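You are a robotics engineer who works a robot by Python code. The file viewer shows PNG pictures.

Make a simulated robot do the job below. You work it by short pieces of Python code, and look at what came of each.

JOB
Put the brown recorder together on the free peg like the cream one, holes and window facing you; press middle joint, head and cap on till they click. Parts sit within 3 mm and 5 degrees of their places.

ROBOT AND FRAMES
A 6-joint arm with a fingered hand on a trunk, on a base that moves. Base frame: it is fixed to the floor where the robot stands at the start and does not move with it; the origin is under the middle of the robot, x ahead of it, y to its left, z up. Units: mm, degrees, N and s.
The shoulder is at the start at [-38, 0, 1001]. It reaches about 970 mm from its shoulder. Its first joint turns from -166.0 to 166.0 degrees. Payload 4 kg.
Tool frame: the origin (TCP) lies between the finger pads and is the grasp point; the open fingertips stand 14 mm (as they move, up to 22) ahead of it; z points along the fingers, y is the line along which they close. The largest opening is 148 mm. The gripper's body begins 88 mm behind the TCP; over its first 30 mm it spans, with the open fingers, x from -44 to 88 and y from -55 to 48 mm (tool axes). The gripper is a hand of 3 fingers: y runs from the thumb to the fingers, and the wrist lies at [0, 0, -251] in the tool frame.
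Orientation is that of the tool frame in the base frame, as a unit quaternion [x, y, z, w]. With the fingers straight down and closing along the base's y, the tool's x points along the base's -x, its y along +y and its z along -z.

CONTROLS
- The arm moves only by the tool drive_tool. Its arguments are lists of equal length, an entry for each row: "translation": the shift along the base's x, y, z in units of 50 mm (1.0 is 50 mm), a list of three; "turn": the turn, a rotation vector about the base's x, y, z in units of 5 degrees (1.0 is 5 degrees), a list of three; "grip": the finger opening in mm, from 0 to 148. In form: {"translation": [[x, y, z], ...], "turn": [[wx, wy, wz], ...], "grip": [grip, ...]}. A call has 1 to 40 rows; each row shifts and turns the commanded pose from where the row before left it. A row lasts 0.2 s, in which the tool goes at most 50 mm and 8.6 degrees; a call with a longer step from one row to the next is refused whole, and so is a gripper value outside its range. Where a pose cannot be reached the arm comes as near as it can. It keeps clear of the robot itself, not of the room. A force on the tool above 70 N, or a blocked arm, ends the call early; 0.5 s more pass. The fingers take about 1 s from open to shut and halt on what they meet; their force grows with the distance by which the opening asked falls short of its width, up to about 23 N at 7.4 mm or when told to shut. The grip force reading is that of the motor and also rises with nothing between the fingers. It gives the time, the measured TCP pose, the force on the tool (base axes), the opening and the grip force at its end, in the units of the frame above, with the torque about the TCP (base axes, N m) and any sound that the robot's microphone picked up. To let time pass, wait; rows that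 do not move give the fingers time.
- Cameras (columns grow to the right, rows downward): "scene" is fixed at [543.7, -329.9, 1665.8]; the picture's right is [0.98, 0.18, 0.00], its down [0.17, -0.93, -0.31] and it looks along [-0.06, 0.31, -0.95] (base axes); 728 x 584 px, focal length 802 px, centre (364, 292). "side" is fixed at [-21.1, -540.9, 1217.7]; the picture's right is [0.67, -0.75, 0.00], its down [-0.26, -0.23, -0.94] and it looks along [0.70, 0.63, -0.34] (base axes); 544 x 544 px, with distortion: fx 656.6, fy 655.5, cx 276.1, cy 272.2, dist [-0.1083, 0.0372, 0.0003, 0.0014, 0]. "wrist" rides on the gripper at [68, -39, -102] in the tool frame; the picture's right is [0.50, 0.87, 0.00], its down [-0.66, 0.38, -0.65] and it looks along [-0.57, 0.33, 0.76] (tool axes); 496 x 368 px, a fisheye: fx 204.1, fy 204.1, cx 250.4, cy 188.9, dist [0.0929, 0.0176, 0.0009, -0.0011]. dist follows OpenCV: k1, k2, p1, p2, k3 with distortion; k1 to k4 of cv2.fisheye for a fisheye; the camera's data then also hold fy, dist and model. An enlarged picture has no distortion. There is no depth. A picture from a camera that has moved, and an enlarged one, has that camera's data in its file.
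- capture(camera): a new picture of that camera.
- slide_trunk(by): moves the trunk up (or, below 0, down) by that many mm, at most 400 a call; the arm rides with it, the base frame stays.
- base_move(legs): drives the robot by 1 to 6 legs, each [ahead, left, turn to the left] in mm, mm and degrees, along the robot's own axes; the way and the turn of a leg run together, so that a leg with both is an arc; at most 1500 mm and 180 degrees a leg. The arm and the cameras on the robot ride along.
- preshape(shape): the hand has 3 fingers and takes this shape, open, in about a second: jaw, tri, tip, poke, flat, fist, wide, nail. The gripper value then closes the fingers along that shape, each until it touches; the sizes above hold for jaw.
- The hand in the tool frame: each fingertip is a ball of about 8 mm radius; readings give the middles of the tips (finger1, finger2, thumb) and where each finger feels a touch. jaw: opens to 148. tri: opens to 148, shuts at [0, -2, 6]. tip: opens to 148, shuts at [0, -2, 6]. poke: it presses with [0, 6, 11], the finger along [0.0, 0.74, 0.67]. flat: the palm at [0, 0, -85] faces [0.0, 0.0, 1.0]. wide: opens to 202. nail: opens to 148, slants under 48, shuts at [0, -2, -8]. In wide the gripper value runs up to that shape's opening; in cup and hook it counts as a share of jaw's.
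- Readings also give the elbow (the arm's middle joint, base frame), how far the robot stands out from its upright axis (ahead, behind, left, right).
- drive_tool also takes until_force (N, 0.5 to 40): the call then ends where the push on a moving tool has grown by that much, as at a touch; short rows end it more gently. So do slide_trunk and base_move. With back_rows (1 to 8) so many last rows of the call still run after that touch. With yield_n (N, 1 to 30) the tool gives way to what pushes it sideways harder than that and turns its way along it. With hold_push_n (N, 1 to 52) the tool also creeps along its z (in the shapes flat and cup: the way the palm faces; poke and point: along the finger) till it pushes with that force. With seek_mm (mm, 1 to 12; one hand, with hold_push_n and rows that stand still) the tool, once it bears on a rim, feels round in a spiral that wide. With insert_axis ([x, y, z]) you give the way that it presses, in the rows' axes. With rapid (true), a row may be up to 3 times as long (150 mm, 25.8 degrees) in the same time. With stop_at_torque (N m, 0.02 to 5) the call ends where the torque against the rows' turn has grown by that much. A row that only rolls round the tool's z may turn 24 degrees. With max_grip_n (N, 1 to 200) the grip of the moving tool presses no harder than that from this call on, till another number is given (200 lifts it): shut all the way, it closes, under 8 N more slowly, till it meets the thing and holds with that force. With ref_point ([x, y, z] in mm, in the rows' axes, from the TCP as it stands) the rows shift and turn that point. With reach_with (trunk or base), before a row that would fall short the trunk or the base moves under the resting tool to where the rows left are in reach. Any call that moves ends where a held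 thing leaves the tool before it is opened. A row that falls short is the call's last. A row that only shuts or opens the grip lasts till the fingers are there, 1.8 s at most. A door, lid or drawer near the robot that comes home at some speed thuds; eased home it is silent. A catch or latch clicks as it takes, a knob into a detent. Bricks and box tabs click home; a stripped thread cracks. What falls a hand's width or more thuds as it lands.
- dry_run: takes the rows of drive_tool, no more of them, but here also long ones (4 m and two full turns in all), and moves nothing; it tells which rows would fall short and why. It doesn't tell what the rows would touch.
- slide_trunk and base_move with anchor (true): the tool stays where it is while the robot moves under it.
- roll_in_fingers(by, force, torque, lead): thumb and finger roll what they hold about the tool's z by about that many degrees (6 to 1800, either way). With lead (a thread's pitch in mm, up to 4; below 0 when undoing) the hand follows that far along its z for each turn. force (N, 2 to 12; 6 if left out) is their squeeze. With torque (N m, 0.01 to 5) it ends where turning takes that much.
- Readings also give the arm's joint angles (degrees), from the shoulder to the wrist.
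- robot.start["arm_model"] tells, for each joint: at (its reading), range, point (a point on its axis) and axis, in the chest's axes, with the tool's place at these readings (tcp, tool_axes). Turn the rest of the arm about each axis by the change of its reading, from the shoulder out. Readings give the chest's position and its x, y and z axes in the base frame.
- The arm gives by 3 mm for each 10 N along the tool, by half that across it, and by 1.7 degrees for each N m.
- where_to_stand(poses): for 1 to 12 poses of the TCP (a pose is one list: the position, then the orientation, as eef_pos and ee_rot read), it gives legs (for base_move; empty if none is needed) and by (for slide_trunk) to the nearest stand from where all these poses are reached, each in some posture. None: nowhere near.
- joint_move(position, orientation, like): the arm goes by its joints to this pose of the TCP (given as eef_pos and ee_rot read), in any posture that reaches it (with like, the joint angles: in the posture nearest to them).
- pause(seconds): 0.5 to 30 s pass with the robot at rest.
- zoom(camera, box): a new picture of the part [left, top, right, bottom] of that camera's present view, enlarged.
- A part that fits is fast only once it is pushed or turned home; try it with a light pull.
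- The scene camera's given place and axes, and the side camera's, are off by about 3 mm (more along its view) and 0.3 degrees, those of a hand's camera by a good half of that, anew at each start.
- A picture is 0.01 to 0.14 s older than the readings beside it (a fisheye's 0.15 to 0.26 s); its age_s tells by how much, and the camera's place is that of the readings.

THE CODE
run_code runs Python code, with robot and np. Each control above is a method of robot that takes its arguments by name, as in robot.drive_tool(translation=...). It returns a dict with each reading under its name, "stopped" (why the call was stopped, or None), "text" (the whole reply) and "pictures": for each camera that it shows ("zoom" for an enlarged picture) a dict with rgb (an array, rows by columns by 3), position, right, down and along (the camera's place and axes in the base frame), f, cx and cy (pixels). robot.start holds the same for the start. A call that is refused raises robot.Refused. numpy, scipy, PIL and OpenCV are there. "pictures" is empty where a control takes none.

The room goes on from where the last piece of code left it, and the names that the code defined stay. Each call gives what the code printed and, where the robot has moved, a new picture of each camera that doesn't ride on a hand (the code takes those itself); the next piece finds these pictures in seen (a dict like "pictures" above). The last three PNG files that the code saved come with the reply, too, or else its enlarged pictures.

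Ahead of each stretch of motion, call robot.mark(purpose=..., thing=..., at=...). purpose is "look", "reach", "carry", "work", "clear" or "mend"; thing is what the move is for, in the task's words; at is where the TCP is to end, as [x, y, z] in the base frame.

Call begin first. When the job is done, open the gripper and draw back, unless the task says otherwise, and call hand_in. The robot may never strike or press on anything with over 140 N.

Request:
begin()

```text
The code runs in /workdir/runs/start0.
time: 0.0
eef_pos: [344.1, 31.6, 1016.7]
ee_rot: [0.001, 1.0, -0.001, 0.0]
wrist_force: [0.0, -0.3, 0.0]
torque: [0.02, -0.03, 0.0]
gripper_width: 147.8
gripper_force: 0.1
shape: jaw
fingertips: [[70.7, 40.4, 5.9], [-71.1, 41.7, 5.5], [-0.2, -82.1, 6.1]]
joint angles: [-5.6, -9.1, 0.0, 111.8, -1.2, 66.1, -84.0]
elbow: [13.6, -3.0, 1371.2]
trunk travel left (down, up): [-150.0, 167.0]
robot x, y, heading: [0.7, -1.7, -0.1]
stands out: [427.0, 316.0, 361.0, 260.0]
chest position: [-67.0, -0.3, 1007.6]
chest axes: [[0.9806, 0.0, -0.196], [0.0, 1.0, 0.0], [0.196, 0.0, 0.9806]]
at 0 s; pictures: scene, side
```

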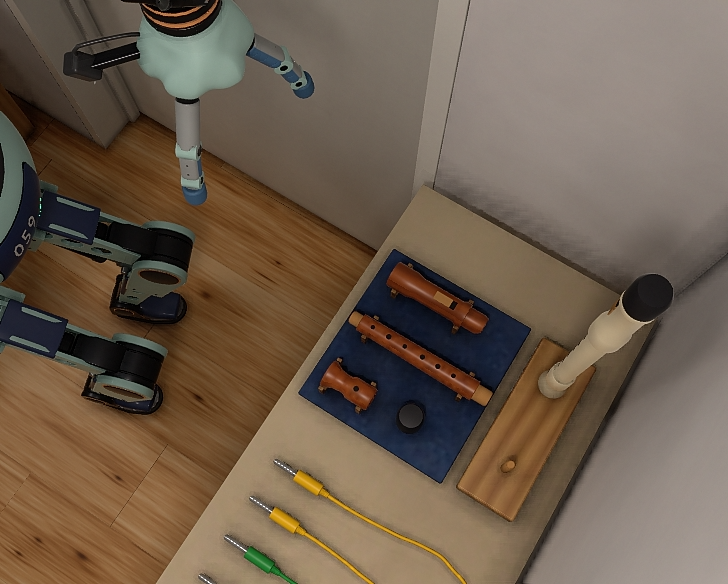

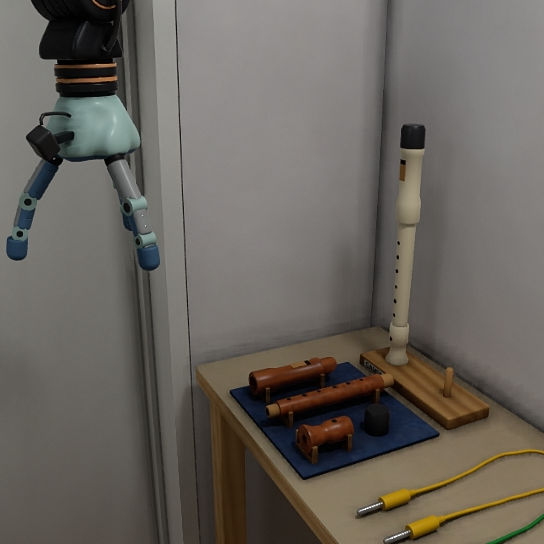

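```python
import json
s=robot.start
print({k:v for k,v in s.items() if k not in('pictures','text')})
for k,p in s['pictures'].items(): print(k,{a:b for a,b in p.items() if a!='rgb'})
from PIL import Image
Z={}
def zoom(cam,box,name):
    r=robot.zoom(camera=cam,box=box)
    p=r['pictures']['zoom']; Z[name]=p
    Image.fromarray(p['rgb']).save(name+'.png')
    print(name,p['rgb'].shape,{a:b for a,b in p.items() if a!='rgb'})
    return p
zoom('scene',[290,230,550,490],'z1')
zoom('side',[220,320,500,500],'z2')
zoom('side',[300,110,520,400],'z3')
```

```text
{'stopped': None, 'time': 0.0, 'eef_pos': [344.1, 31.6, 1016.7], 'ee_rot': [0.001, 1.0, -0.001, 0.0], 'wrist_force': [0.0, -0.3, 0.0], 'torque': [0.02, -0.03, 0.0], 'gripper_width': 147.8, 'gripper_force': 0.1, 'shape': 'jaw', 'fingertips': [[70.7, 40.4, 5.9], [-71.1, 41.7, 5.5], [-0.2, -82.1, 6.1]], 'joint angles': [-5.6, -9.1, 0.0, 111.8, -1.2, 66.1, -84.0], 'elbow': [13.6, -3.0, 1371.2], 'trunk travel left (down, up)': [-150.0, 167.0], 'robot x, y, heading': [0.7, -1.7, -0.1], 'stands out': [427.0, 316.0, 361.0, 260.0], 'chest position': [-67.0, -0.3, 1007.6], 'chest axes': [[0.9806, 0.0, -0.196], [0.0, 1.0, 0.0], [0.196, 0.0, 0.9806]], 'arm_model': {'at': [-5.65, -9.14, 0.0, 111.81, -1.21, 66.08, -83.97], 'range': [[-164.0, 164.0], [-84.0, 118.0], [0.0, 0.0], [2.0, 147.0], [-164.0, 164.0], [-115.0, 115.0], [-172.0, 172.0]], 'point': [[30.0, 0.0, -167.5], [30.0, 0.0, 0.0], [12.3, -1.8, 110.9], [8.2, -2.2, 375.7], [123.9, 9.3, 388.5], [352.0, 31.9, 337.0], [365.8, 31.9, 268.4]], 'axis': [[0.0, 0.0, -1.0], [-0.0984, 0.9951, 0.0], [0.0, 0.0, 0.0], [-0.0984, 0.9951, 0.0], [0.9709, 0.096, -0.2193], [-0.103, 0.9945, -0.0206], [0.1962, 0.0, -0.9806]], 'slides': [False, False, False, False, False, False, False], 'tcp': [401.2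, 31.9, 91.2], 'tool_axes': [[-0.9806, 0.0, -0.1962], [0.0, 1.0, 0.0], [0.1962, 0.0, -0.9806]]}}
scene {'position': array([ 543.7, -329.9, 1665.8]), 'right': array([0.9841, 0.1775, 0.    ]), 'down': array([ 0.1685, -0.9346, -0.3132]), 'along': array([-0.0556,  0.3082, -0.9497]), 'f': 802.3, 'cx': 364.0, 'cy': 292.0, 'age_s': 0.026}
wrist {'position': array([ 275.8,   -7.4, 1120.6]), 'right': array([-5.011e-01,  8.653e-01,  2.000e-04]), 'down': array([0.6559, 0.3796, 0.6524]), 'along': array([ 0.5645,  0.3271, -0.7579]), 'f': 204.1, 'cx': 250.4, 'cy': 188.9, 'fy': 204.1, 'dist': array([ 0.0929,  0.0176,  0.0009, -0.0011]), 'model': 'fisheye', 'age_s': 0.206}
side {'position': array([ -21.1, -540.9, 1217.7]), 'right': array([ 0.6664, -0.7456,  0.    ]), 'down': array([-0.2559, -0.2288, -0.9392]), 'along': array([ 0.7003,  0.6259, -0.3433]), 'f': 656.6, 'cx': 276.1, 'cy': 272.2, 'fy': 655.5, 'dist': array([-0.1083,  0.0372,  0.0003,  0.0014,  0.    ]), 'model': 'radial', 'age_s': 0.054}
z1 (584, 728, 3) {'position': array([ 543.7, -329.9, 1665.8]), 'right': array([0.9841, 0.1775, 0.    ]), 'down': array([ 0.1685, -0.9346, -0.3132]), 'along': array([-0.0556,  0.3082, -0.9497]), 'f': 1802.0, 'cx': 238.2, 'cy': 139.3, 'age_s': 0.026}
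z2 (544, 544, 3) {'position': array([ -21.1, -540.9, 1217.7]), 'right': array([ 0.6664, -0.7456,  0.    ]), 'down': array([-0.2559, -0.2288, -0.9392]), 'along': array([ 0.7003,  0.6259, -0.3433]), 'f': 1248.8, 'cx': 108.3, 'cy': 4.1, 'age_s': 0.054}
z3 (544, 544, 3) {'position': array([ -21.1, -540.9, 1217.7]), 'right': array([ 0.6664, -0.7456,  0.    ]), 'down': array([-0.2559, -0.2288, -0.9392]), 'along': array([ 0.7003,  0.6259, -0.3433]), 'f': 1206.5, 'cx': 21.5, 'cy': 304.6, 'age_s': 0.054}
at 0 s; pictures: z1.png, z2.png, z3.png
```

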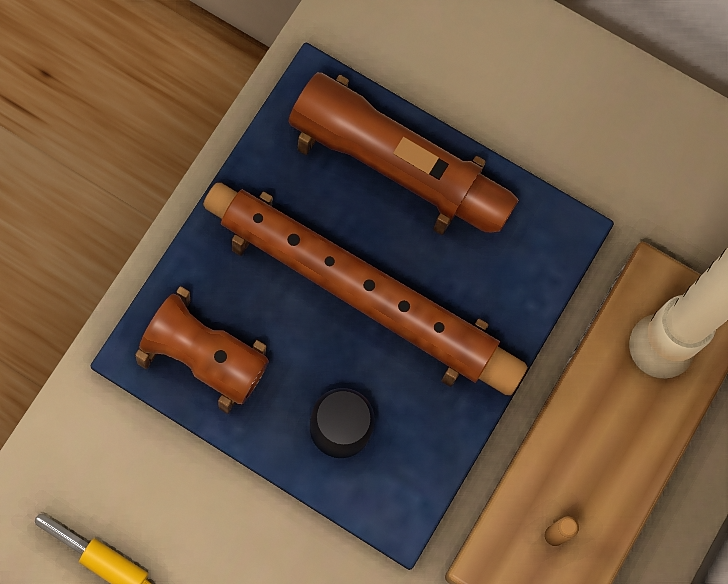

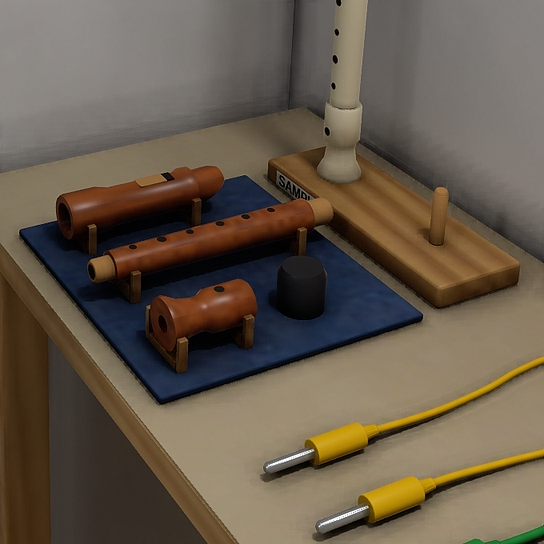

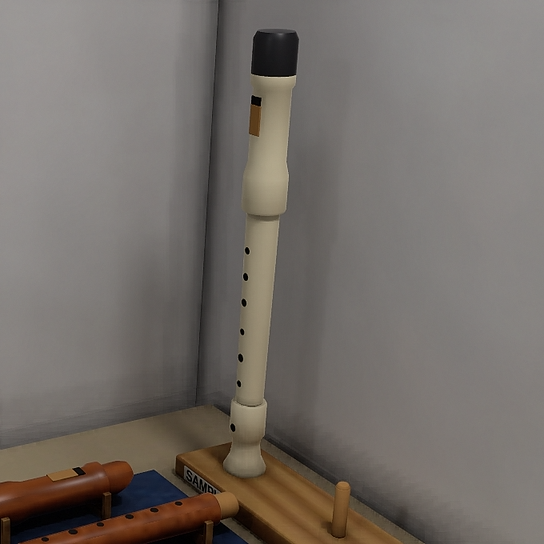

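```python
zoom('scene',[300,335,420,435],'s_foot')
zoom('scene',[375,245,505,350],'s_head')
zoom('scene',[335,295,505,420],'s_mid')
```

```text
s_foot (584, 728, 3) {'position': array([ 543.7, -329.9, 1665.8]), 'right': array([0.9841, 0.1775, 0.    ]), 'down': array([ 0.1685, -0.9346, -0.3132]), 'along': array([-0.0556,  0.3082, -0.9497]), 'f': 4685.2, 'cx': 387.4, 'cy': -251.1, 'age_s': 0.026}
s_head (584, 728, 3) {'position': array([ 543.7, -329.9, 1665.8]), 'right': array([0.9841, 0.1775, 0.    ]), 'down': array([ 0.1685, -0.9346, -0.3132]), 'along': array([-0.0556,  0.3082, -0.9497]), 'f': 4462.1, 'cx': -58.7, 'cy': 261.4, 'age_s': 0.026}
s_mid (584, 728, 3) {'position': array([ 543.7, -329.9, 1665.8]), 'right': array([0.9841, 0.1775, 0.    ]), 'down': array([ 0.1685, -0.9346, -0.3132]), 'along': array([-0.0556,  0.3082, -0.9497]), 'f': 3435.6, 'cx': 124.2, 'cy': 11.5, 'age_s': 0.026}
at 0 s; pictures: s_foot.png, s_head.png, s_mid.png
```

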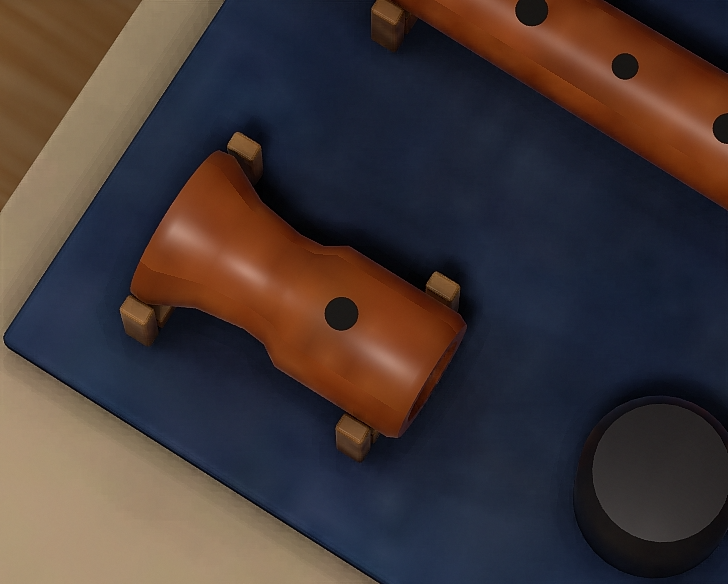

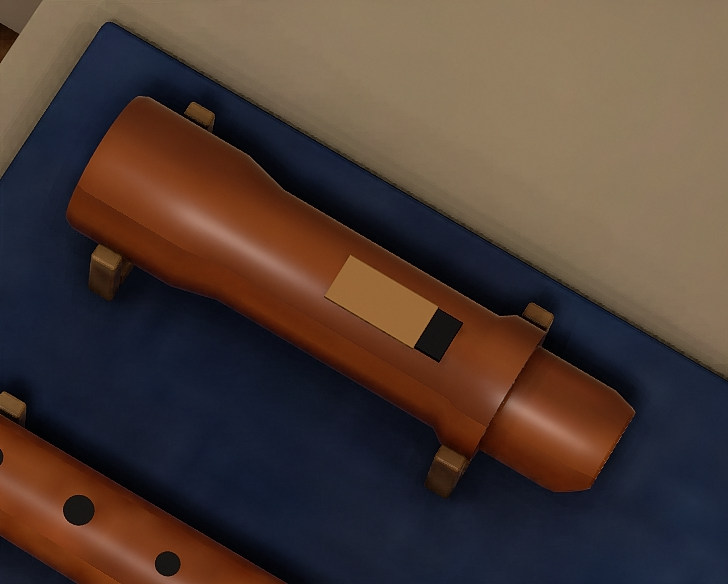

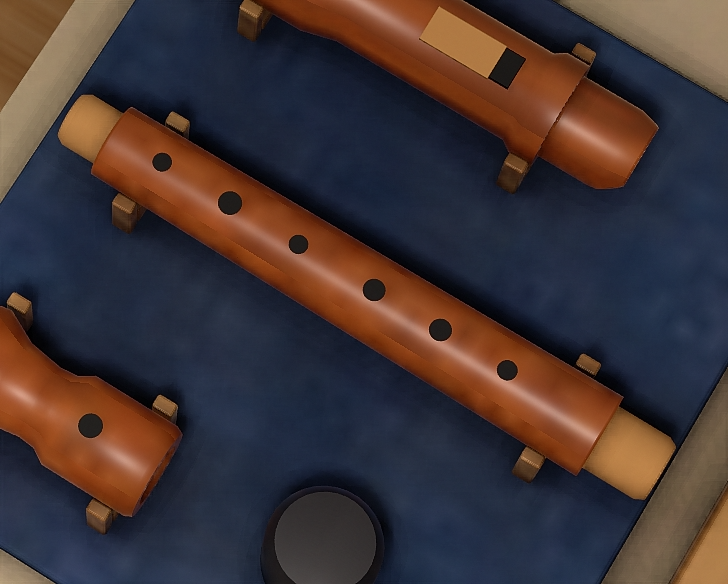

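```python
zoom('side',[285,390,400,480],'d_foot')
zoom('side',[240,335,350,430],'d_head')
zoom('side',[350,315,470,435],'d_peg')
```

```text
d_foot (544, 544, 3) {'position': array([ -21.1, -540.9, 1217.7]), 'right': array([ 0.6664, -0.7456,  0.    ]), 'down': array([-0.2559, -0.2288, -0.9392]), 'along': array([ 0.7003,  0.6259, -0.3433]), 'f': 3065.5, 'cx': -41.8, 'cy': -497.1, 'age_s': 0.054}
d_head (544, 544, 3) {'position': array([ -21.1, -540.9, 1217.7]), 'right': array([ 0.6664, -0.7456,  0.    ]), 'down': array([-0.2559, -0.2288, -0.9392]), 'along': array([ 0.7003,  0.6259, -0.3433]), 'f': 3225.6, 'cx': 178.7, 'cy': -273.8, 'age_s': 0.054}
d_peg (544, 544, 3) {'position': array([ -21.1, -540.9, 1217.7]), 'right': array([ 0.6664, -0.7456,  0.    ]), 'down': array([-0.2559, -0.2288, -0.9392]), 'along': array([ 0.7003,  0.6259, -0.3433]), 'f': 2912.5, 'cx': -328.3, 'cy': -190.4, 'age_s': 0.054}
at 0 s; pictures: d_foot.png, d_head.png, d_peg.png
```

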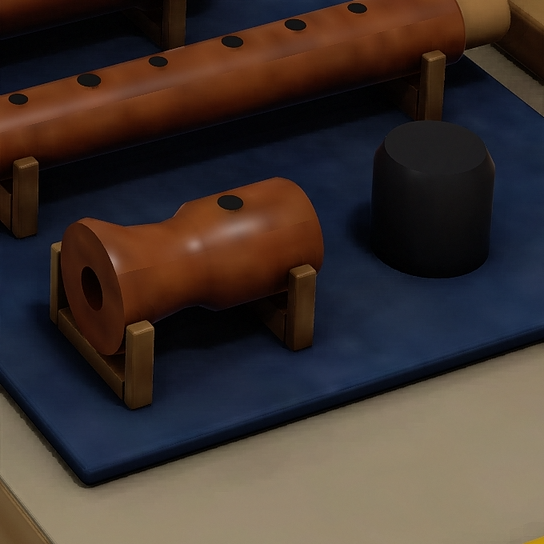

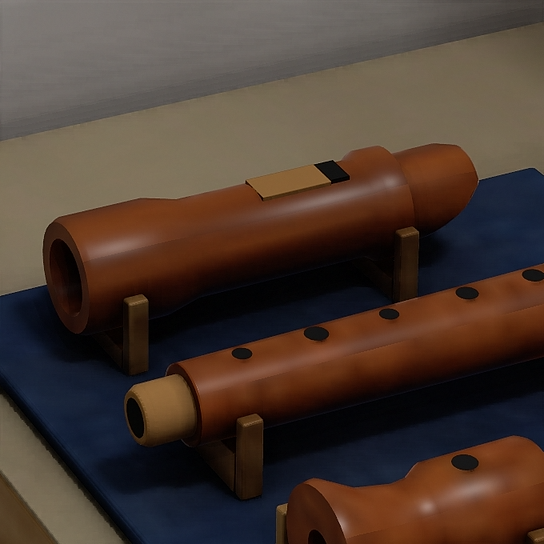

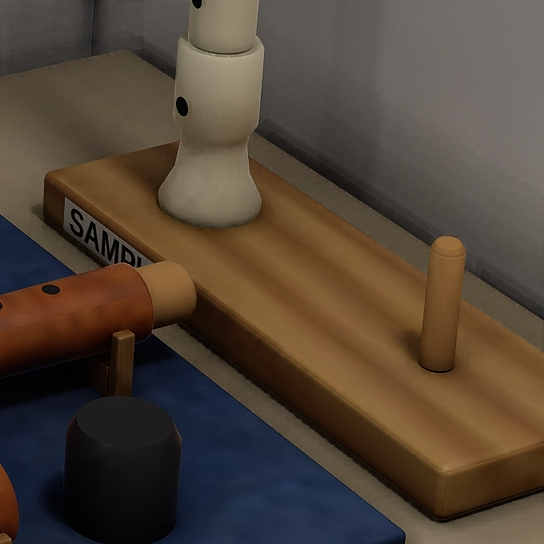

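```python
zoom('scene',[445,410,580,530],'s_peg')
zoom('scene',[520,260,690,410],'s_cream')
zoom('side',[360,115,470,235],'d_top')
```

```text
s_peg (584, 728, 3) {'position': array([ 543.7, -329.9, 1665.8]), 'right': array([0.9841, 0.1775, 0.    ]), 'down': array([ 0.1685, -0.9346, -0.3132]), 'along': array([-0.0556,  0.3082, -0.9497]), 'f': 3904.3, 'cx': -358.7, 'cy': -574.3, 'age_s': 0.026}
s_cream (584, 728, 3) {'position': array([ 543.7, -329.9, 1665.8]), 'right': array([0.9841, 0.1775, 0.    ]), 'down': array([ 0.1685, -0.9346, -0.3132]), 'along': array([-0.0556,  0.3082, -0.9497]), 'f': 3123.5, 'cx': -574.3, 'cy': 124.6, 'age_s': 0.026}
d_top (544, 544, 3) {'position': array([ -21.1, -540.9, 1217.7]), 'right': array([ 0.6664, -0.7456,  0.    ]), 'down': array([-0.2559, -0.2288, -0.9392]), 'along': array([ 0.7003,  0.6259, -0.3433]), 'f': 2916.5, 'cx': -351.5, 'cy': 709.7, 'age_s': 0.054}
at 0 s; pictures: s_peg.png, s_cream.png, d_top.png
```

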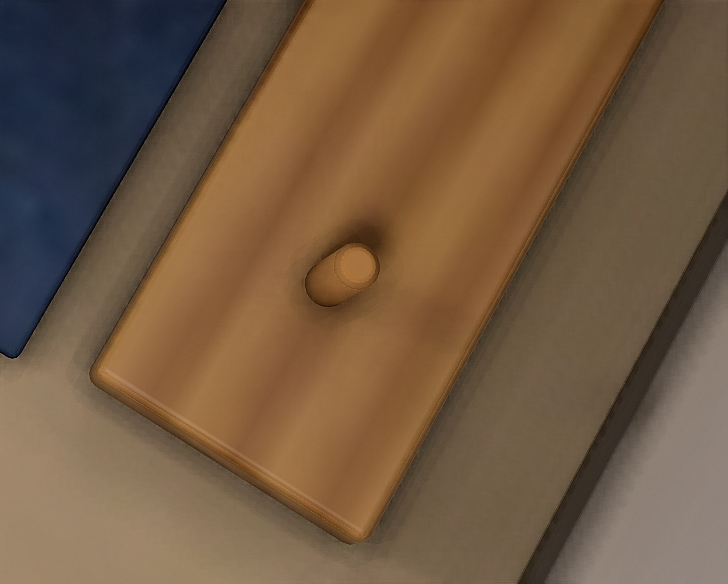

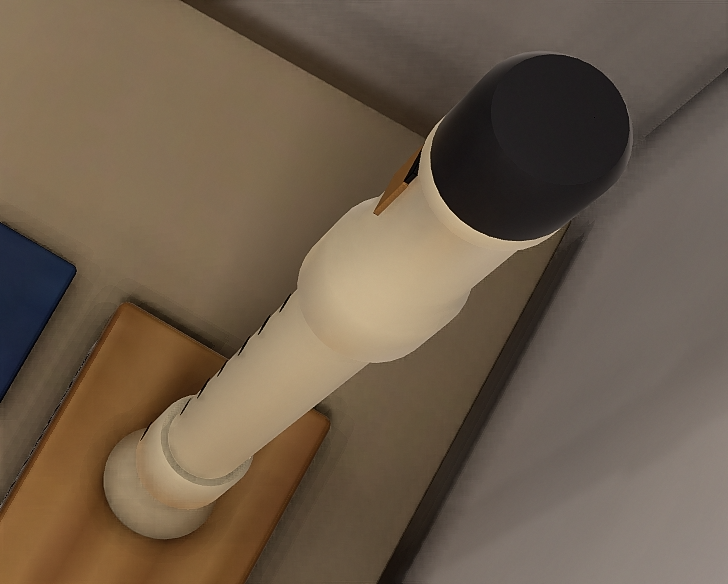

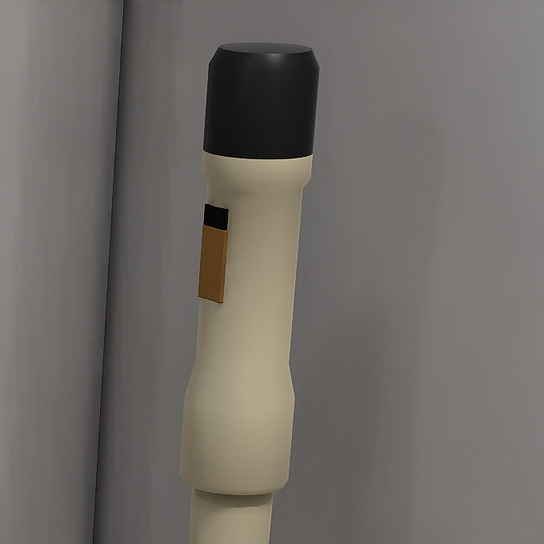

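```python
np.set_printoptions(precision=2,suppress=True)
def ray(p,uv):
    d=p['along']+p['right']*(uv[0]-p['cx'])/p['f']+p['down']*(uv[1]-p['cy'])/p.get('fy',p['f'])
    return np.array(p['position'],float),d/np.linalg.norm(d)
def tri(*obs):
    A=np.zeros((3,3));b=np.zeros(3);rs=[]
    for n,uv in obs:
        o,d=ray(Z[n],uv);M=np.eye(3)-np.outer(d,d);A+=M;b+=M@o;rs.append((o,M))
    X=np.linalg.solve(A,b)
    return X,[round(float(np.linalg.norm(M@(X-o))),2) for o,M in rs]
def onz(n,uv,z):
    o,d=ray(Z[n],uv);return o+d*(z-o[2])/d[2]
def proj(p,X):
    X=np.atleast_2d(X)-p['position']
    w=X@p['along']
    return np.stack([p['cx']+p['f']*(X@p['right'])/w,p['cy']+p.get('fy',p['f'])*(X@p['down'])/w],-1)
P={}
C={'foot_hole':(('s_foot',(341.5,313.5)),('d_foot',(229.5,202.5))),
'peg_top':(('s_peg',(356,264.5)),('d_peg',(448,242))),
'cap_top':(('s_mid',(325,539)),('d_foot',(435,146))),
'cream_top':(('s_cream',(560,120)),('d_top',(264,48))),
'w1':(('s_head',(350,255)),('d_head',(246,181))),
'w2':(('s_head',(325,297)),('d_head',(263,197))),
'w3':(('s_head',(463,322)),('d_head',(333,160))),
'w4':(('s_head',(440,362)),('d_head',(349,176))),
'mat_fr':(('z1',(91,368)),('z2',(161,401))),
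'mat_br':(('z1',(411,568)),('z2',(423,318))),
'mat_fl':(('z1',(306,43)),('z2',(19,230))),
'stand_fr':(('s_peg',(97,371)),('d_peg',(442,470))),
'stand_fl':(('s_cream',(125,305)),('d_peg',(48,174))),
}
sm=[(162,161.5),(230,203),(298,244),(374,290),(440,330),(507,370.5)]
df=[(18,99),(89,80),(158,62),(232,42),(295,25),(357,8)]
for i in range(6): C['h%d'%i]=(('s_mid',sm[i]),('d_foot',df[i]))
for k,v in C.items():
    P[k],e=tri(*v);print(k,P[k],e)
```

```text
foot_hole [ 504.37 -160.03  799.58] [0.19, 0.19]
peg_top [ 678.17 -213.23  815.76] [0.29, 0.29]
cap_top [ 568.27 -177.33  793.14] [0.61, 0.61]
cream_top [ 720.27 -111.33 1110.36] [0.32, 0.32]
w1 [575.03 -32.63 799.49] [0.07, 0.07]
w2 [571.24 -42.24 799.49] [0.18, 0.18]
w3 [599.81 -42.91 799.8 ] [0.12, 0.12]
w4 [596.32 -51.75 799.27] [0.15, 0.15]
mat_fr [ 438.97 -169.9   761.38] [0.05, 0.05]
mat_br [ 613.73 -239.61  760.02] [0.75, 0.75]
mat_fl [516.64  23.85 762.68] [0.66, 0.66]
stand_fr [ 630.66 -240.78  774.76] [0.06, 0.06]
stand_fl [704.35 -59.18 774.56] [0.01, 0.01]
h0 [510.01 -87.02 796.72] [0.12, 0.12]
h1 [529.47 -95.   796.92] [0.11, 0.11]
h2 [ 548.79 -102.82  796.96] [0.18, 0.18]
h3 [ 570.13 -111.43  797.12] [0.11, 0.11]
h4 [ 588.55 -118.95  797.35] [0.13, 0.13]
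h5 [ 607.08 -126.48  797.63] [0.12, 0.12]
at 0 s; pictures: none, as the robot has not moved
```

```python
th=np.radians(-22.1)
U=np.array([np.cos(th),np.sin(th),0]);V=np.array([-np.sin(th),np.cos(th),0]);W=np.array([0,0,1.])
T=np.stack([U,V,W],1)
toT=lambda X:np.asarray(X)@T
frT=lambda X:np.asarray(X)@T.T
for k in P: print(k,toT(P[k]))
zoom('side',[0,80,200,280],'d_hand')
zoom('scene',[50,0,330,220],'s_hand')
r=robot.capture(camera='wrist');Image.fromarray(r['pictures']['wrist']['rgb']).resize((992,736)).save('w0.png')
```

```text
foot_hole [527.52  41.48 799.58]
peg_top [708.56  57.58 815.76]
cap_top [593.23  49.5  793.14]
cream_top [ 709.24  167.83 1110.36]
w1 [545.06 186.11 799.49]
w2 [545.16 175.78 799.49]
w3 [571.89 185.91 799.8 ]
w4 [571.98 176.41 799.27]
mat_fr [470.64   7.73 761.38]
mat_br [658.78   8.89 760.02]
mat_fl [469.7  216.47 762.68]
stand_fr [674.91  14.18 774.76]
stand_fl [674.87 210.16 774.56]
h0 [505.28 111.25 796.72]
h1 [526.31 111.18 796.92]
h2 [547.15 111.2  796.96]
h3 [570.17 111.25 797.12]
h4 [590.06 111.22 797.35]
h5 [610.06 111.21 797.63]
d_hand (544, 544, 3) {'position': array([ -21.1, -540.9, 1217.7]), 'right': array([ 0.67, -0.75,  0.  ]), 'down': array([-0.26, -0.23, -0.94]), 'along': array([ 0.7 ,  0.63, -0.34]), 'f': 1714.9, 'cx': 742.9, 'cy': 520.5, 'age_s': 0.054}
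s_hand (584, 728, 3) {'position': array([ 543.7, -329.9, 1665.8]), 'right': array([0.98, 0.18, 0.  ]), 'down': array([ 0.17, -0.93, -0.31]), 'along': array([-0.06,  0.31, -0.95]), 'f': 2085.9, 'cx': 816.4, 'cy': 759.2, 'age_s': 0.026}
at 0 s; pictures: d_hand.png, s_hand.png, w0.png
```

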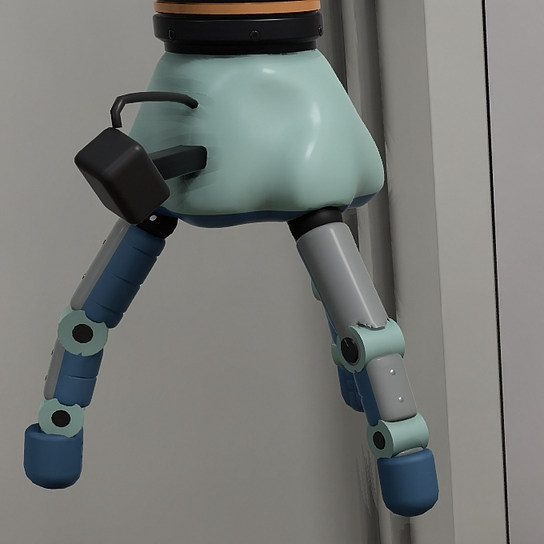

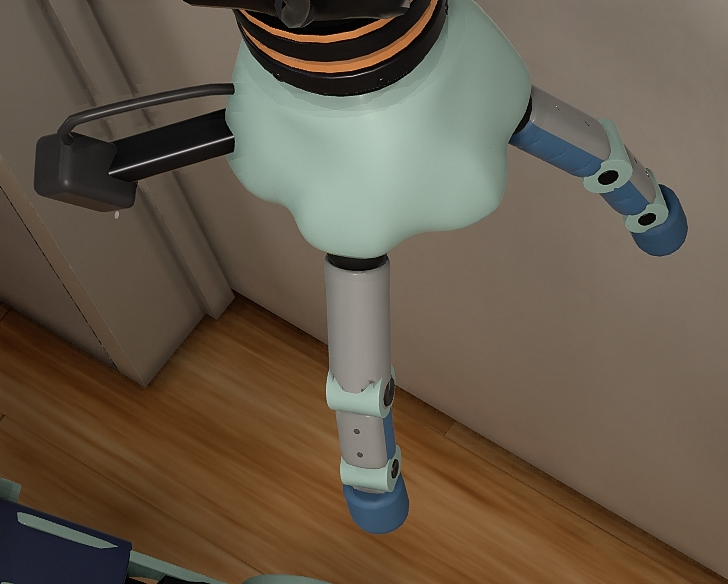

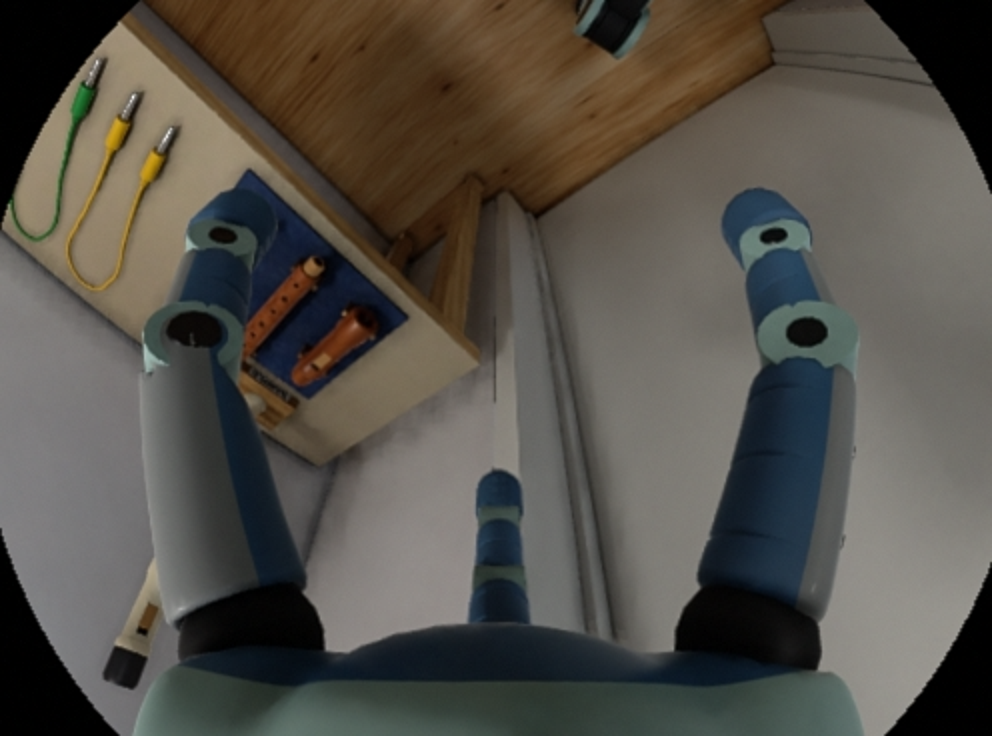

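```python
def sil(n,uv,v0,z0):
    o,d=ray(Z[n],uv);o=toT(o);d=toT(d)
    # closest approach to line (u,v0,z0)
    t=-((o[1]-v0)*d[1]+(o[2]-z0)*d[2])/(d[1]**2+d[2]**2)
    X=o+t*d
    sg=np.sign((X[1]-v0)*(-d[2])+(X[2]-z0)*d[1])
    return round(X[0],1),round(sg*np.hypot(X[1]-v0,X[2]-z0),2)
print('foot')
for uv in [(219,151),(235,160),(250,182),(262,205),(290,230),(322,245),(349,246),(400,278),(455,312),(466,326),(131,290),(147,304),(175,307),(215,318),(265,343),(275,367),(330,402),(386,436),(398,437)]:
    print(uv,sil('s_foot',uv,41.48,784))
for uv in [(84,217),(120,225),(150,224),(172,217),(186,203),(276,177),(215,310),(275,294),(185,305)]:
    print('side',uv,sil('d_foot',uv,41.48,784))
print('mid')
for uv in [(131,107),(91,173),(622,397),(579,475),(92,94),(121,109),(59,140),(93,162),(620,407),(668,434),(587,470),(637,499),(676,450),(647,496)]:
    print(uv,sil('s_mid',uv,111.22,784))
print('head')
for uv in [(140,96),(150,97),(251,154),(284,190),(498,316),(517,316),(545,335),(543,348),(620,392),(635,411),(67,213),(72,226),(173,284),(217,298),(438,429),(444,444),(478,455),(483,450),(553,491),(589,489)]:
    print(uv,sil('s_head',uv,181.05,784))
print('posts')
for a,b in [((137,305),(140,326)),((353,424),(302,269)),((244,141),(58,245))]:
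    X,e=tri(('s_foot',a),('d_foot',b));print(toT(X),e)
print(toT(onz('s_foot',(442,280),784)))
for a,b in [((124,202),(26,161)),((528,456),(433,55))]:
    X,e=tri(('s_mid',a),('d_foot',b));print(toT(X),e)
for a,b in [((105,255),(135,298)),((448,455),(407,231))]:
    X,e=tri(('s_head',a),('d_head',b));print(toT(X),e)
```

```text
foot
(219, 151) (np.float64(489.0), np.float64(16.55))
(235, 160) (np.float64(492.6), np.float64(16.71))
(250, 182) (np.float64(497.3), np.float64(14.65))
(262, 205) (np.float64(501.6), np.float64(12.14))
(290, 230) (np.float64(508.8), np.float64(10.92))
(322, 245) (np.float64(515.5), np.float64(11.72))
(349, 246) (np.float64(520.1), np.float64(14.28))
(400, 278) (np.float64(531.6), np.float64(14.24))
(455, 312) (np.float64(543.9), np.float64(14.28))
(466, 326) (np.float64(547.1), np.float64(13.13))
(131, 290) (np.float64(488.8), np.float64(-14.81))
(147, 304) (np.float64(492.9), np.float64(-15.43))
(175, 307) (np.float64(497.8), np.float64(-13.08))
(215, 318) (np.float64(505.4), np.float64(-10.81))
(265, 343) (np.float64(516.1), np.float64(-9.77))
(275, 367) (np.float64(520.2), np.float64(-12.6))
(330, 402) (np.float64(532.6), np.float64(-12.66))
(386, 436) (np.float64(545.1), np.float64(-12.45))
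(398, 437) (np.float64(547.1), np.float64(-11.41))
side (84, 217) (np.float64(493.3), np.float64(18.43))
side (120, 225) (np.float64(502.0), np.float64(14.29))
side (150, 224) (np.float64(509.9), np.float64(12.57))
side (172, 217) (np.float64(516.1), np.float64(12.74))
side (186, 203) (np.float64(520.8), np.float64(15.05))
side (276, 177) (np.float64(546.8), np.float64(15.17))
side (215, 310) (np.float64(520.2), np.float64(-11.3))
side (275, 294) (np.float64(537.2), np.float64(-11.77))
side (185, 305) (np.float64(512.9), np.float64(-8.15))
mid
(131, 107) (np.float64(488.8), np.float64(11.25))
(91, 173) (np.float64(488.8), np.float64(-9.34))
(622, 397) (np.float64(638.5), np.float64(12.94))
(579, 475) (np.float64(639.4), np.float64(-10.14))
(92, 94) (np.float64(477.9), np.float64(8.81))
(121, 109) (np.float64(486.7), np.float64(9.41))
(59, 140) (np.float64(476.7), np.float64(-6.27))
(93, 162) (np.float64(487.7), np.float64(-6.56))
(620, 407) (np.float64(639.4), np.float64(10.45))
(668, 434) (np.float64(653.4), np.float64(10.92))
(587, 470) (np.float64(640.5), np.float64(-7.95))
(637, 499) (np.float64(655.2), np.float64(-7.61))
(676, 450) (np.float64(657.3), np.float64(8.45))
(647, 496) (np.float64(656.9), np.float64(-5.6))
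head
(140, 96) (np.float64(488.9), np.float64(16.05))
(150, 97) (np.float64(490.9), np.float64(16.93))
(251, 154) (np.float64(515.3), np.float64(17.36))
(284, 190) (np.float64(525.1), np.float64(14.39))
(498, 316) (np.float64(576.5), np.float64(14.39))
(517, 316) (np.float64(579.9), np.float64(16.37))
(545, 335) (np.float64(586.8), np.float64(15.92))
(543, 348) (np.float64(587.8), np.float64(13.41))
(620, 392) (np.float64(605.8), np.float64(13.65))
(635, 411) (np.float64(610.4), np.float64(11.86))
(67, 213) (np.float64(488.3), np.float64(-12.83))
(72, 226) (np.float64(490.6), np.float64(-14.63))
(173, 284) (np.float64(515.2), np.float64(-14.24))
(217, 298) (np.float64(524.6), np.float64(-12.06))
(438, 429) (np.float64(577.8), np.float64(-11.96))
(444, 444) (np.float64(580.5), np.float64(-13.98))
(478, 455) (np.float64(587.6), np.float64(-12.35))
(483, 450) (np.float64(588.0), np.float64(-10.94))
(553, 491) (np.float64(604.5), np.float64(-10.82))
(589, 489) (np.float64(610.6), np.float64(-6.69))
posts
[492.52  24.04 785.91] [0.62, 0.62]
[539.39  26.84 786.  ] [0.53, 0.53]
[491.67  62.37 785.34] [0.14, 0.14]
[538.31  59.91 784.  ]
[501.28  98.97 786.1 ] [0.22, 0.22]
[625.99  97.28 786.19] [0.41, 0.41]
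[500.76 163.31 786.36] [0.0, 0.0]
[582.94 164.04 785.93] [0.35, 0.35]
at 0 s; pictures: none, as the robot has not moved
```

```python
from scipy.spatial.transform import Rotation as Rot
from scipy.optimize import least_squares
AM=robot.start['arm_model']
last=robot.start
def fk(q,st=None,links=False):
    st=st or last
    R=np.eye(3);t=np.zeros(3);pts=[]
    for i in range(7):
        a=np.array(AM['axis'][i],float);p=np.array(AM['point'][i],float)
        pts.append(R@p+t)
        if not a.any(): continue
        Ri=Rot.from_rotvec(a/np.linalg.norm(a)*np.radians(q[i]-AM['at'][i])).as_matrix()
        t=R@(p-Ri@p)+t;R=R@Ri
    Cc=np.array(st['chest axes']).T;c=np.array(st['chest position'])
    pos=c+Cc@(R@np.array(AM['tcp'])+t);Rt=Cc@R@np.array(AM['tool_axes']).T
    if links: return pos,Rt,[c+Cc@x for x in pts]
    return pos,Rt
IDX=[0,1,3,4,5,6]
def ik(pos,R,q0,st=None):
    def f(x):
        q=np.zeros(7);q[IDX]=x;p,Rt=fk(q,st)
        return np.r_[p-pos,200*Rot.from_matrix(Rt@R.T).as_rotvec()]
    r=least_squares(f,np.array(q0,float)[IDX]);q=np.zeros(7);q[IDX]=r.x
    return q,np.linalg.norm(r.fun)
print(fk(last['joint angles']))
def rv(a,deg): return Rot.from_rotvec(np.asarray(a,float)*np.radians(deg)).as_matrix()
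Rstd=np.stack([U,-V,-W],1)      # x along the part, fingers down
STAND=rv(V,-90)
print(STAND@U,STAND@W)
al=17
Rfoot=rv(V,al)@Rstd@rv([0,0,1],-30)
print('f1 dir',toT(Rfoot@[.866,.5,0]),'z',toT(Rfoot[:,2]))
Rfoot_th=rv(V,al)@Rstd@rv([0,0,1],90)
q0=[17,20,0,90,0,70,60]
for nm,p,R,qq in [('foot',frT([537,42,794]),Rfoot,q0),('footplace',frT([700,57.6,823]),STAND@Rfoot,[15,20,0,120,0,-40,60]),
  ('foot_th',frT([537,42,794]),Rfoot_th,[17,20,0,90,0,70,-170]),('footplace_th',frT([700,57.6,823]),STAND@Rfoot_th,[15,20,0,120,0,-40,-170]),
  ('mid',frT([560,111,792]),Rstd,q0),('midplace',frT([702,57.6,905]),STAND@Rstd,[15,20,0,120,0,-40,90]),
  ('head',frT([550,181,792]),Rstd,q0),('headplace',frT([702,57.6,1045]),STAND@Rstd,[15,20,0,120,0,-40,90]),
  ('cap',frT([593,49.5,788]),Rstd,q0),('capplace',frT([708.5,57.6,1135]),Rstd,q0),('capplace30',frT([708.5,57.6,1135]),rv(V,-30)@Rstd,q0)]:
    q,e=ik(p,R,qq);print(nm,q,round(e,1),toT(fk(q,links=True)[2][3]),toT(fk(q,links=True)[2][5]))
def pose(p,R): return [float(x) for x in np.r_[p,Rot.from_matrix(R).as_quat()]]
print(robot.where_to_stand(poses=[pose(frT([593,49.5,788]),Rstd),pose(frT([708.5,57.6,1140]),Rstd)])['text'])
print(robot.where_to_stand(poses=[pose(frT([708.5,57.6,1140]),Rstd)])['text'])
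```

```text
(array([ 344.3 ,   31.32, 1018.18]), array([[-1.,  0., -0.],
       [ 0.,  1., -0.],
       [ 0., -0., -1.]]))
[ 0. -0.  1.] [-0.93  0.38  0.  ]
f1 dir [ 0.96 -0.   -0.29] z [-0.29 -0.   -0.96]
foot [17.59 45.22  0.   65.05  4.8  75.99 62.46] 0.0 [ 294.93   23.93 1179.2 ] [ 610.18   41.98 1033.76]
footplace [ 13.52  42.28   0.   102.34  10.24 -48.52  58.31] 0.0 [ 282.96   43.83 1194.91] [460.24  57.58 896.18]
foot_th [  17.59   45.23    0.     65.03    4.8    76.   -177.53] 0.0 [ 294.96   23.97 1179.14] [ 610.22   42.06 1033.74]
footplace_th [  13.52   42.27    0.    102.34   10.25  -48.52 -181.7 ] 0.0 [ 282.94   43.87 1194.93] [460.26  57.66 896.22]
mid [ 10.53  37.92   0.    77.6    2.56  53.39 100.24] 0.0 [ 264.94   55.89 1218.28] [ 559.87  110.99 1042.67]
midplace [ 13.41  40.45   0.   104.64   9.78 -65.99  88.63] 0.0 [ 276.55   43.86 1205.08] [451.33  57.61 904.87]
head [  3.74  39.04   0.    75.     0.9   54.68 107.91] 0.0 [ 260.89   86.86 1211.46] [ 549.88  180.98 1042.67]
headplace [ 14.18  23.54   0.   106.29  10.56 -50.88  86.08] 0.0 [ 204.33   33.83 1288.36] [ 451.33   57.61 1044.87]
cap [16.78 42.04  0.   70.56  3.89 56.64 93.48] 0.0 [ 284.15   28.05 1197.06] [ 592.87   49.5  1038.67]
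capplace [18.93 44.47  0.   12.08  4.1  96.09 95.07] 74.9 [ 293.05   17.27 1183.93] [ 595.81   46.69 1352.25]
capplace30 [17.7  34.73  0.   31.33  0.63 73.28 95.61] 0.0 [ 256.91   23.67 1236.53] [ 583.05   57.6  1352.03]
legs: [[225.0, -75.0, 0.0]]
by: 100.0
legs: [[225.0, -75.0, 0.0]]
by: 100.0
at 0 s; pictures: scene, side
```

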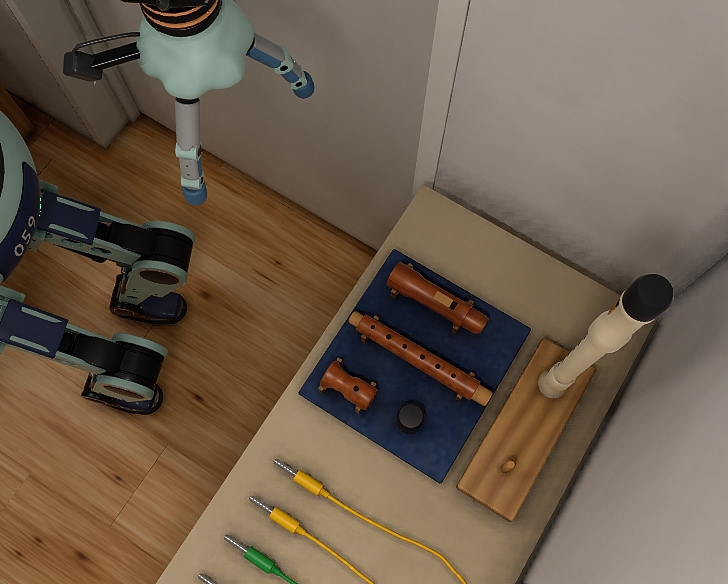

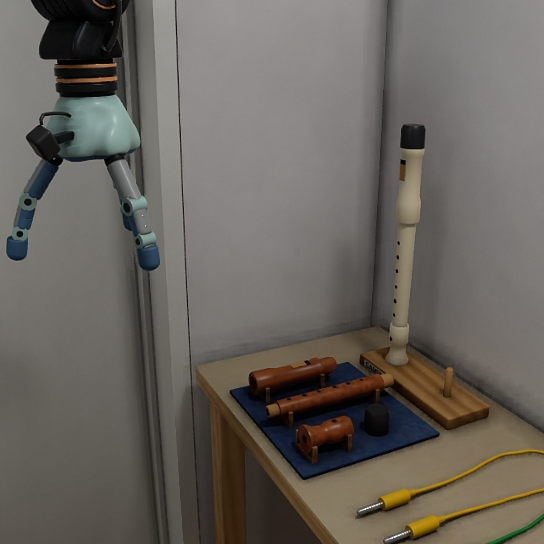

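```python
import cv2
from scipy.ndimage import map_coordinates, gaussian_filter
PROF={'foot':[(0,15),(3.5,16),(8.5,13.8),(12.5,11.6),(20,10.2),(27,10.8),(31,13.4),(55.5,13.4),(58,12.3)],
'mid':[(-13,7),(-11,7.9),(0,7.9),(0.01,10.3),(150,11.55),(150.01,9.2),(165,9.2),(168,7.5)],
'head':[(0,14.5),(2,15.8),(26.5,15.8),(36,13.2),(88,13.2),(91.5,15.2),(97.5,15.2),(99,14.2),(99.01,12.2),(117,12.2),(122,9.3)]}
def silpts(p,o,a,s,r):
    c=o+np.outer(s,a);d=c-p['position'];d-=np.outer(d@a,a);D=np.linalg.norm(d,axis=1)[:,None];d/=D
    n=np.cross(a,d);r=np.asarray(r)[:,None]*np.ones((len(s),1))
    k=r/D
    return [c+r*(sg*n*np.sqrt(1-k*k)-d*k) for sg in(1,-1)],n
def edges(name,o,a,s,r,win=2.0,chan=None,minc=3):
    p=Z[name];im=p['rgb'].astype(float)
    im=np.stack([gaussian_filter(im[...,i],0.8) for i in range(3)],-1)
    (L,Rr),n=silpts(p,o,a,s,r);out=[]
    ts=np.arange(-win,win+1e-6,0.04)
    for sg,Q in((1,L),(-1,Rr)):
        for i in range(len(s)):
            uv=proj(p,Q[i]+sg*np.outer(ts,n[i]))
            if uv.min()<2 or uv[:,0].max()>im.shape[1]-3 or uv[:,1].max()>im.shape[0]-3: continue
            c=np.stack([map_coordinates(im[...,k],[uv[:,1]-.5,uv[:,0]-.5],order=1) for k in range(3)],-1)
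            if chan is None: g=np.linalg.norm(np.gradient(c,axis=0),axis=1)
            else: g=-np.gradient(c@np.array(chan))
            g=gaussian_filter(g,2);j=g.argmax()
            if 2<j<len(ts)-3: out.append((name,uv[j],s[i],sg,g[j]))
    return out
def raydist(name,uv,o,a):
    c,d=ray(Z[name],uv);n=np.cross(a,d);n/=np.linalg.norm(n);return (c-o)@n
def fitaxis(E,o,a,rf,fit_r=True,prior=None):
    e1=np.cross(a,[.3,.5,.8]);e1/=np.linalg.norm(e1);e2=np.cross(a,e1)
    def un(x):
        aa=a+e1*x[2]/100+e2*x[3]/100;return o+e1*x[0]+e2*x[1],aa/np.linalg.norm(aa)
    def f(x):
        oo,aa=un(x)
        return np.r_[[raydist(n,uv,oo,aa)*sg-rf(s)-x[4] for n,uv,s,sg,g in E],x[:4]*0.01,(prior or 0)*x[2:4],x[4]*(0 if fit_r else 100)]
    r=least_squares(f,np.zeros(5),loss='cauchy',f_scale=0.15)
    oo,aa=un(r.x);return oo,aa,r.x[4],r.fun[:len(E)]
def rfun(k): 
    pr=np.array(PROF[k]);return lambda s:np.interp(s,pr[:,0],pr[:,1])
def overlay(name,items,E=None,out=None):
    p=Z[name];im=p['rgb'].copy()
    for k,o,a in items:
        pr=np.array(PROF[k]);(L,Rr),n=silpts(p,o,a,pr[:,0],pr[:,1])
        for Q in(L,Rr): cv2.polylines(im,[np.int32((proj(p,Q)-.5)*16)],False,(0,255,0),1,cv2.LINE_AA,4)
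        e1=n[0];e2=np.cross(a,e1);t=np.linspace(0,2*np.pi,60)
        for s,r in (pr[0],pr[-1]):
            cv2.polylines(im,[np.int32((proj(p,o+a*s+r*(np.outer(np.cos(t),e1)+np.outer(np.sin(t),e2)))-.5)*16)],False,(0,255,255),1,cv2.LINE_AA,4)
    for e in (E or []):
        if e[0]==name: cv2.circle(im,(int(e[1][0]),int(e[1][1])),1,(255,0,255),-1)
    Image.fromarray(im).save((out or 'ov_'+name)+'.png')
AX={}
zoom('side',[258,365,402,435],'d_mid')
for k,o,views,ss in [('foot',[489,42,785.8],['s_foot','d_foot'],np.r_[np.arange(33,55,1.)]),
   ('mid',[488.8,111.8,785.9],['s_mid','d_mid'],np.arange(3,148,2.)),
   ('head',[488.6,181.7,785.9],['s_head','d_head'],np.r_[np.arange(4,25,1.5),np.arange(39,86,1.5),np.arange(102,116,1.5)])]:
    o=frT(o);rf=rfun(k);E=[]
    for n in views:E+=edges(n,o,U,ss,rf(ss),win=1.5,chan=[1,0,-1])
    oo,aa,dr,res=fitaxis(E,o,U,rf,prior=3 if k=='foot' else 0)
    AX[k]=(oo,aa);print(k,toT(oo),toT(aa)*57.3,dr,np.median(abs(res)),len(E))
    if k=='foot':
        for n in views: overlay(n,[(k,oo,aa)],E)
p=zoom('wrist',[50,70,230,230],'w_start')
```

```text
d_mid (544, 544, 3) {'position': array([ -21.1, -540.9, 1217.7]), 'right': array([ 0.67, -0.75,  0.  ]), 'down': array([-0.26, -0.23, -0.94]), 'along': array([ 0.7 ,  0.63, -0.34]), 'f': 2457.4, 'cx': 68.3, 'cy': -210.5, 'age_s': 0.054}
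foot [489.    42.09 785.78] [57.3  0.  -0. ] -0.015696831564814426 0.03759408804723112 87
mid [488.8  111.76 785.88] [57.3   0.11 -0.04] 0.17721497482917078 0.05983432794102525 241
head [488.6  181.46 785.99] [57.3   0.15 -0.12] 0.10547286565655693 0.06857170485953641 198
w_start (496, 496, 3) {'position': array([ 275.8,   -7.4, 1120.6]), 'right': array([-0.5 ,  0.87,  0.  ]), 'down': array([0.66, 0.38, 0.65]), 'along': array([ 0.56,  0.33, -0.76]), 'f': 379.2, 'cx': 534.1, 'cy': 356.6, 'age_s': 0.206}
at 0 s; pictures: ov_s_foot.png, ov_d_foot.png, w_start.png
```

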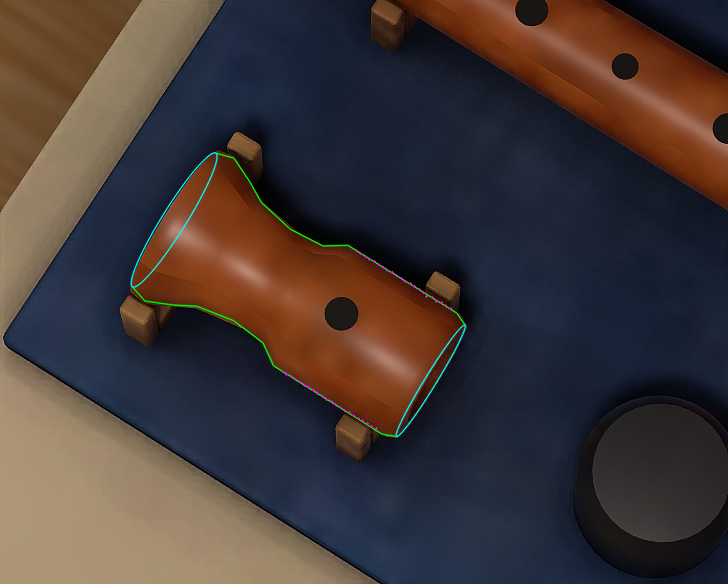

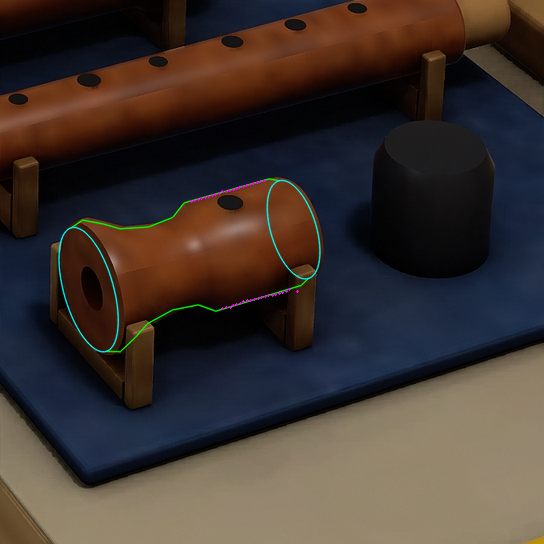

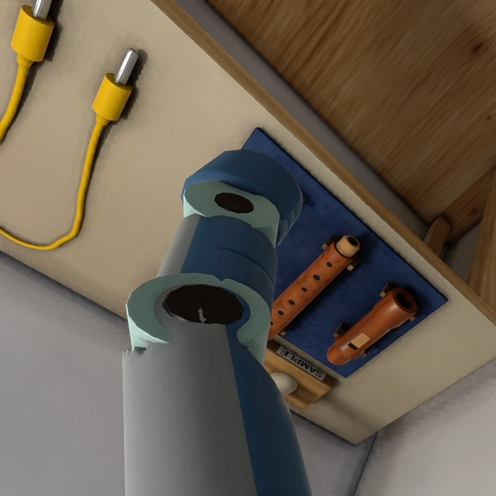

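```python
from scipy.ndimage import label
def blob(name,uv,rad=22,thr=None):
    im=Z[name]['rgb'].astype(float)[...,0]
    x0,y0=int(uv[0]),int(uv[1]);xa,ya=max(0,x0-rad),max(0,y0-rad)
    sub=im[ya:y0+rad+1,xa:x0+rad+1];v0=np.median(im[y0-1:y0+2,x0-1:x0+2])
    t=thr or v0+25
    lb,_=label(sub<t);m=lb==lb[y0-ya,x0-xa];ys,xs=np.nonzero(m)
    return np.array([xs.mean()+xa+.5,ys.mean()+ya+.5]),m.sum()
def roll(k,X):
    o,a=AX[k];d=X-o;s=d@a;d=toT(d-s*a);return round(s,1),round(np.hypot(d[1],d[2]),2),round(np.degrees(np.arctan2(d[1],d[2])),2)
for k in ['foot_hole']+['h%d'%i for i in range(6)]:
    ob=[(n,blob(n,uv)[0]) for n,uv in C[k]];X,e=tri(*ob);P[k]=X
    print(k,[o[1] for o in ob],toT(X),e,roll('foot' if k[0]=='f' else 'mid',X))
print(roll('head',(P['w1']+P['w2'])/2),roll('head',(P['w3']+P['w4'])/2))
zoom('side',[360,220,450,320],'d_cmid');zoom('side',[355,290,445,380],'d_cfoot')
zoom('wrist',[130,130,205,205],'w_start2')
```

```text
foot_hole [array([341.51, 313.75]), array([230.4 , 202.58])] [527.62  41.38 799.62] [0.28, 0.28] (np.float64(38.6), np.float64(13.86), np.float64(-2.95))
h0 [array([162.27, 162.16]), array([18.3 , 99.17])] [505.38 111.18 796.66] [0.07, 0.07] (np.float64(16.6), np.float64(10.8), np.float64(-3.27))
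h1 [array([230.05, 203.12]), array([86.96, 69.46])] [526.17 110.81 800.1 ] [0.56, 0.56] (np.float64(37.4), np.float64(14.28), np.float64(-4.14))
h2 [array([298.51, 244.44]), array([158.26,  61.62])] [547.29 111.19 797.03] [0.12, 0.12] (np.float64(58.5), np.float64(11.21), np.float64(-3.53))
h3 [array([374.06, 290.03]), array([232.36,  41.7 ])] [570.22 111.21 797.24] [0.14, 0.14] (np.float64(81.4), np.float64(11.44), np.float64(-3.59))
h4 [array([440.43, 330.03]), array([295.28,  24.66])] [590.16 111.25 797.42] [0.13, 0.13] (np.float64(101.4), np.float64(11.63), np.float64(-3.5))
h5 [array([507.21, 370.3 ]), array([357.27,   8.17])] [610.12 111.26 797.55] [0.18, 0.18] (np.float64(121.3), np.float64(11.78), np.float64(-3.59))
(np.float64(56.5), np.float64(13.63), np.float64(-2.76)) (np.float64(83.3), np.float64(13.73), np.float64(-2.15))
d_cmid (544, 544, 3) {'position': array([ -21.1, -540.9, 1217.7]), 'right': array([ 0.67, -0.75,  0.  ]), 'down': array([-0.26, -0.23, -0.94]), 'along': array([ 0.7 ,  0.63, -0.34]), 'f': 3538.2, 'cx': -426.3, 'cy': 284.1, 'age_s': 0.054}
d_cfoot (544, 544, 3) {'position': array([ -21.1, -540.9, 1217.7]), 'right': array([ 0.67, -0.75,  0.  ]), 'down': array([-0.26, -0.23, -0.94]), 'along': array([ 0.7 ,  0.63, -0.34]), 'f': 3910.4, 'cx': -470.7, 'cy': -105.7, 'age_s': 0.054}
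w_start2 (496, 496, 3) {'position': array([ 275.8,   -7.4, 1120.6]), 'right': array([-0.5 ,  0.87,  0.  ]), 'down': array([0.66, 0.38, 0.65]), 'along': array([ 0.56,  0.33, -0.76]), 'f': 1150.4, 'cx': 755.5, 'cy': 383.2, 'age_s': 0.206}
at 0 s; pictures: d_cmid.png, d_cfoot.png, w_start2.png
```

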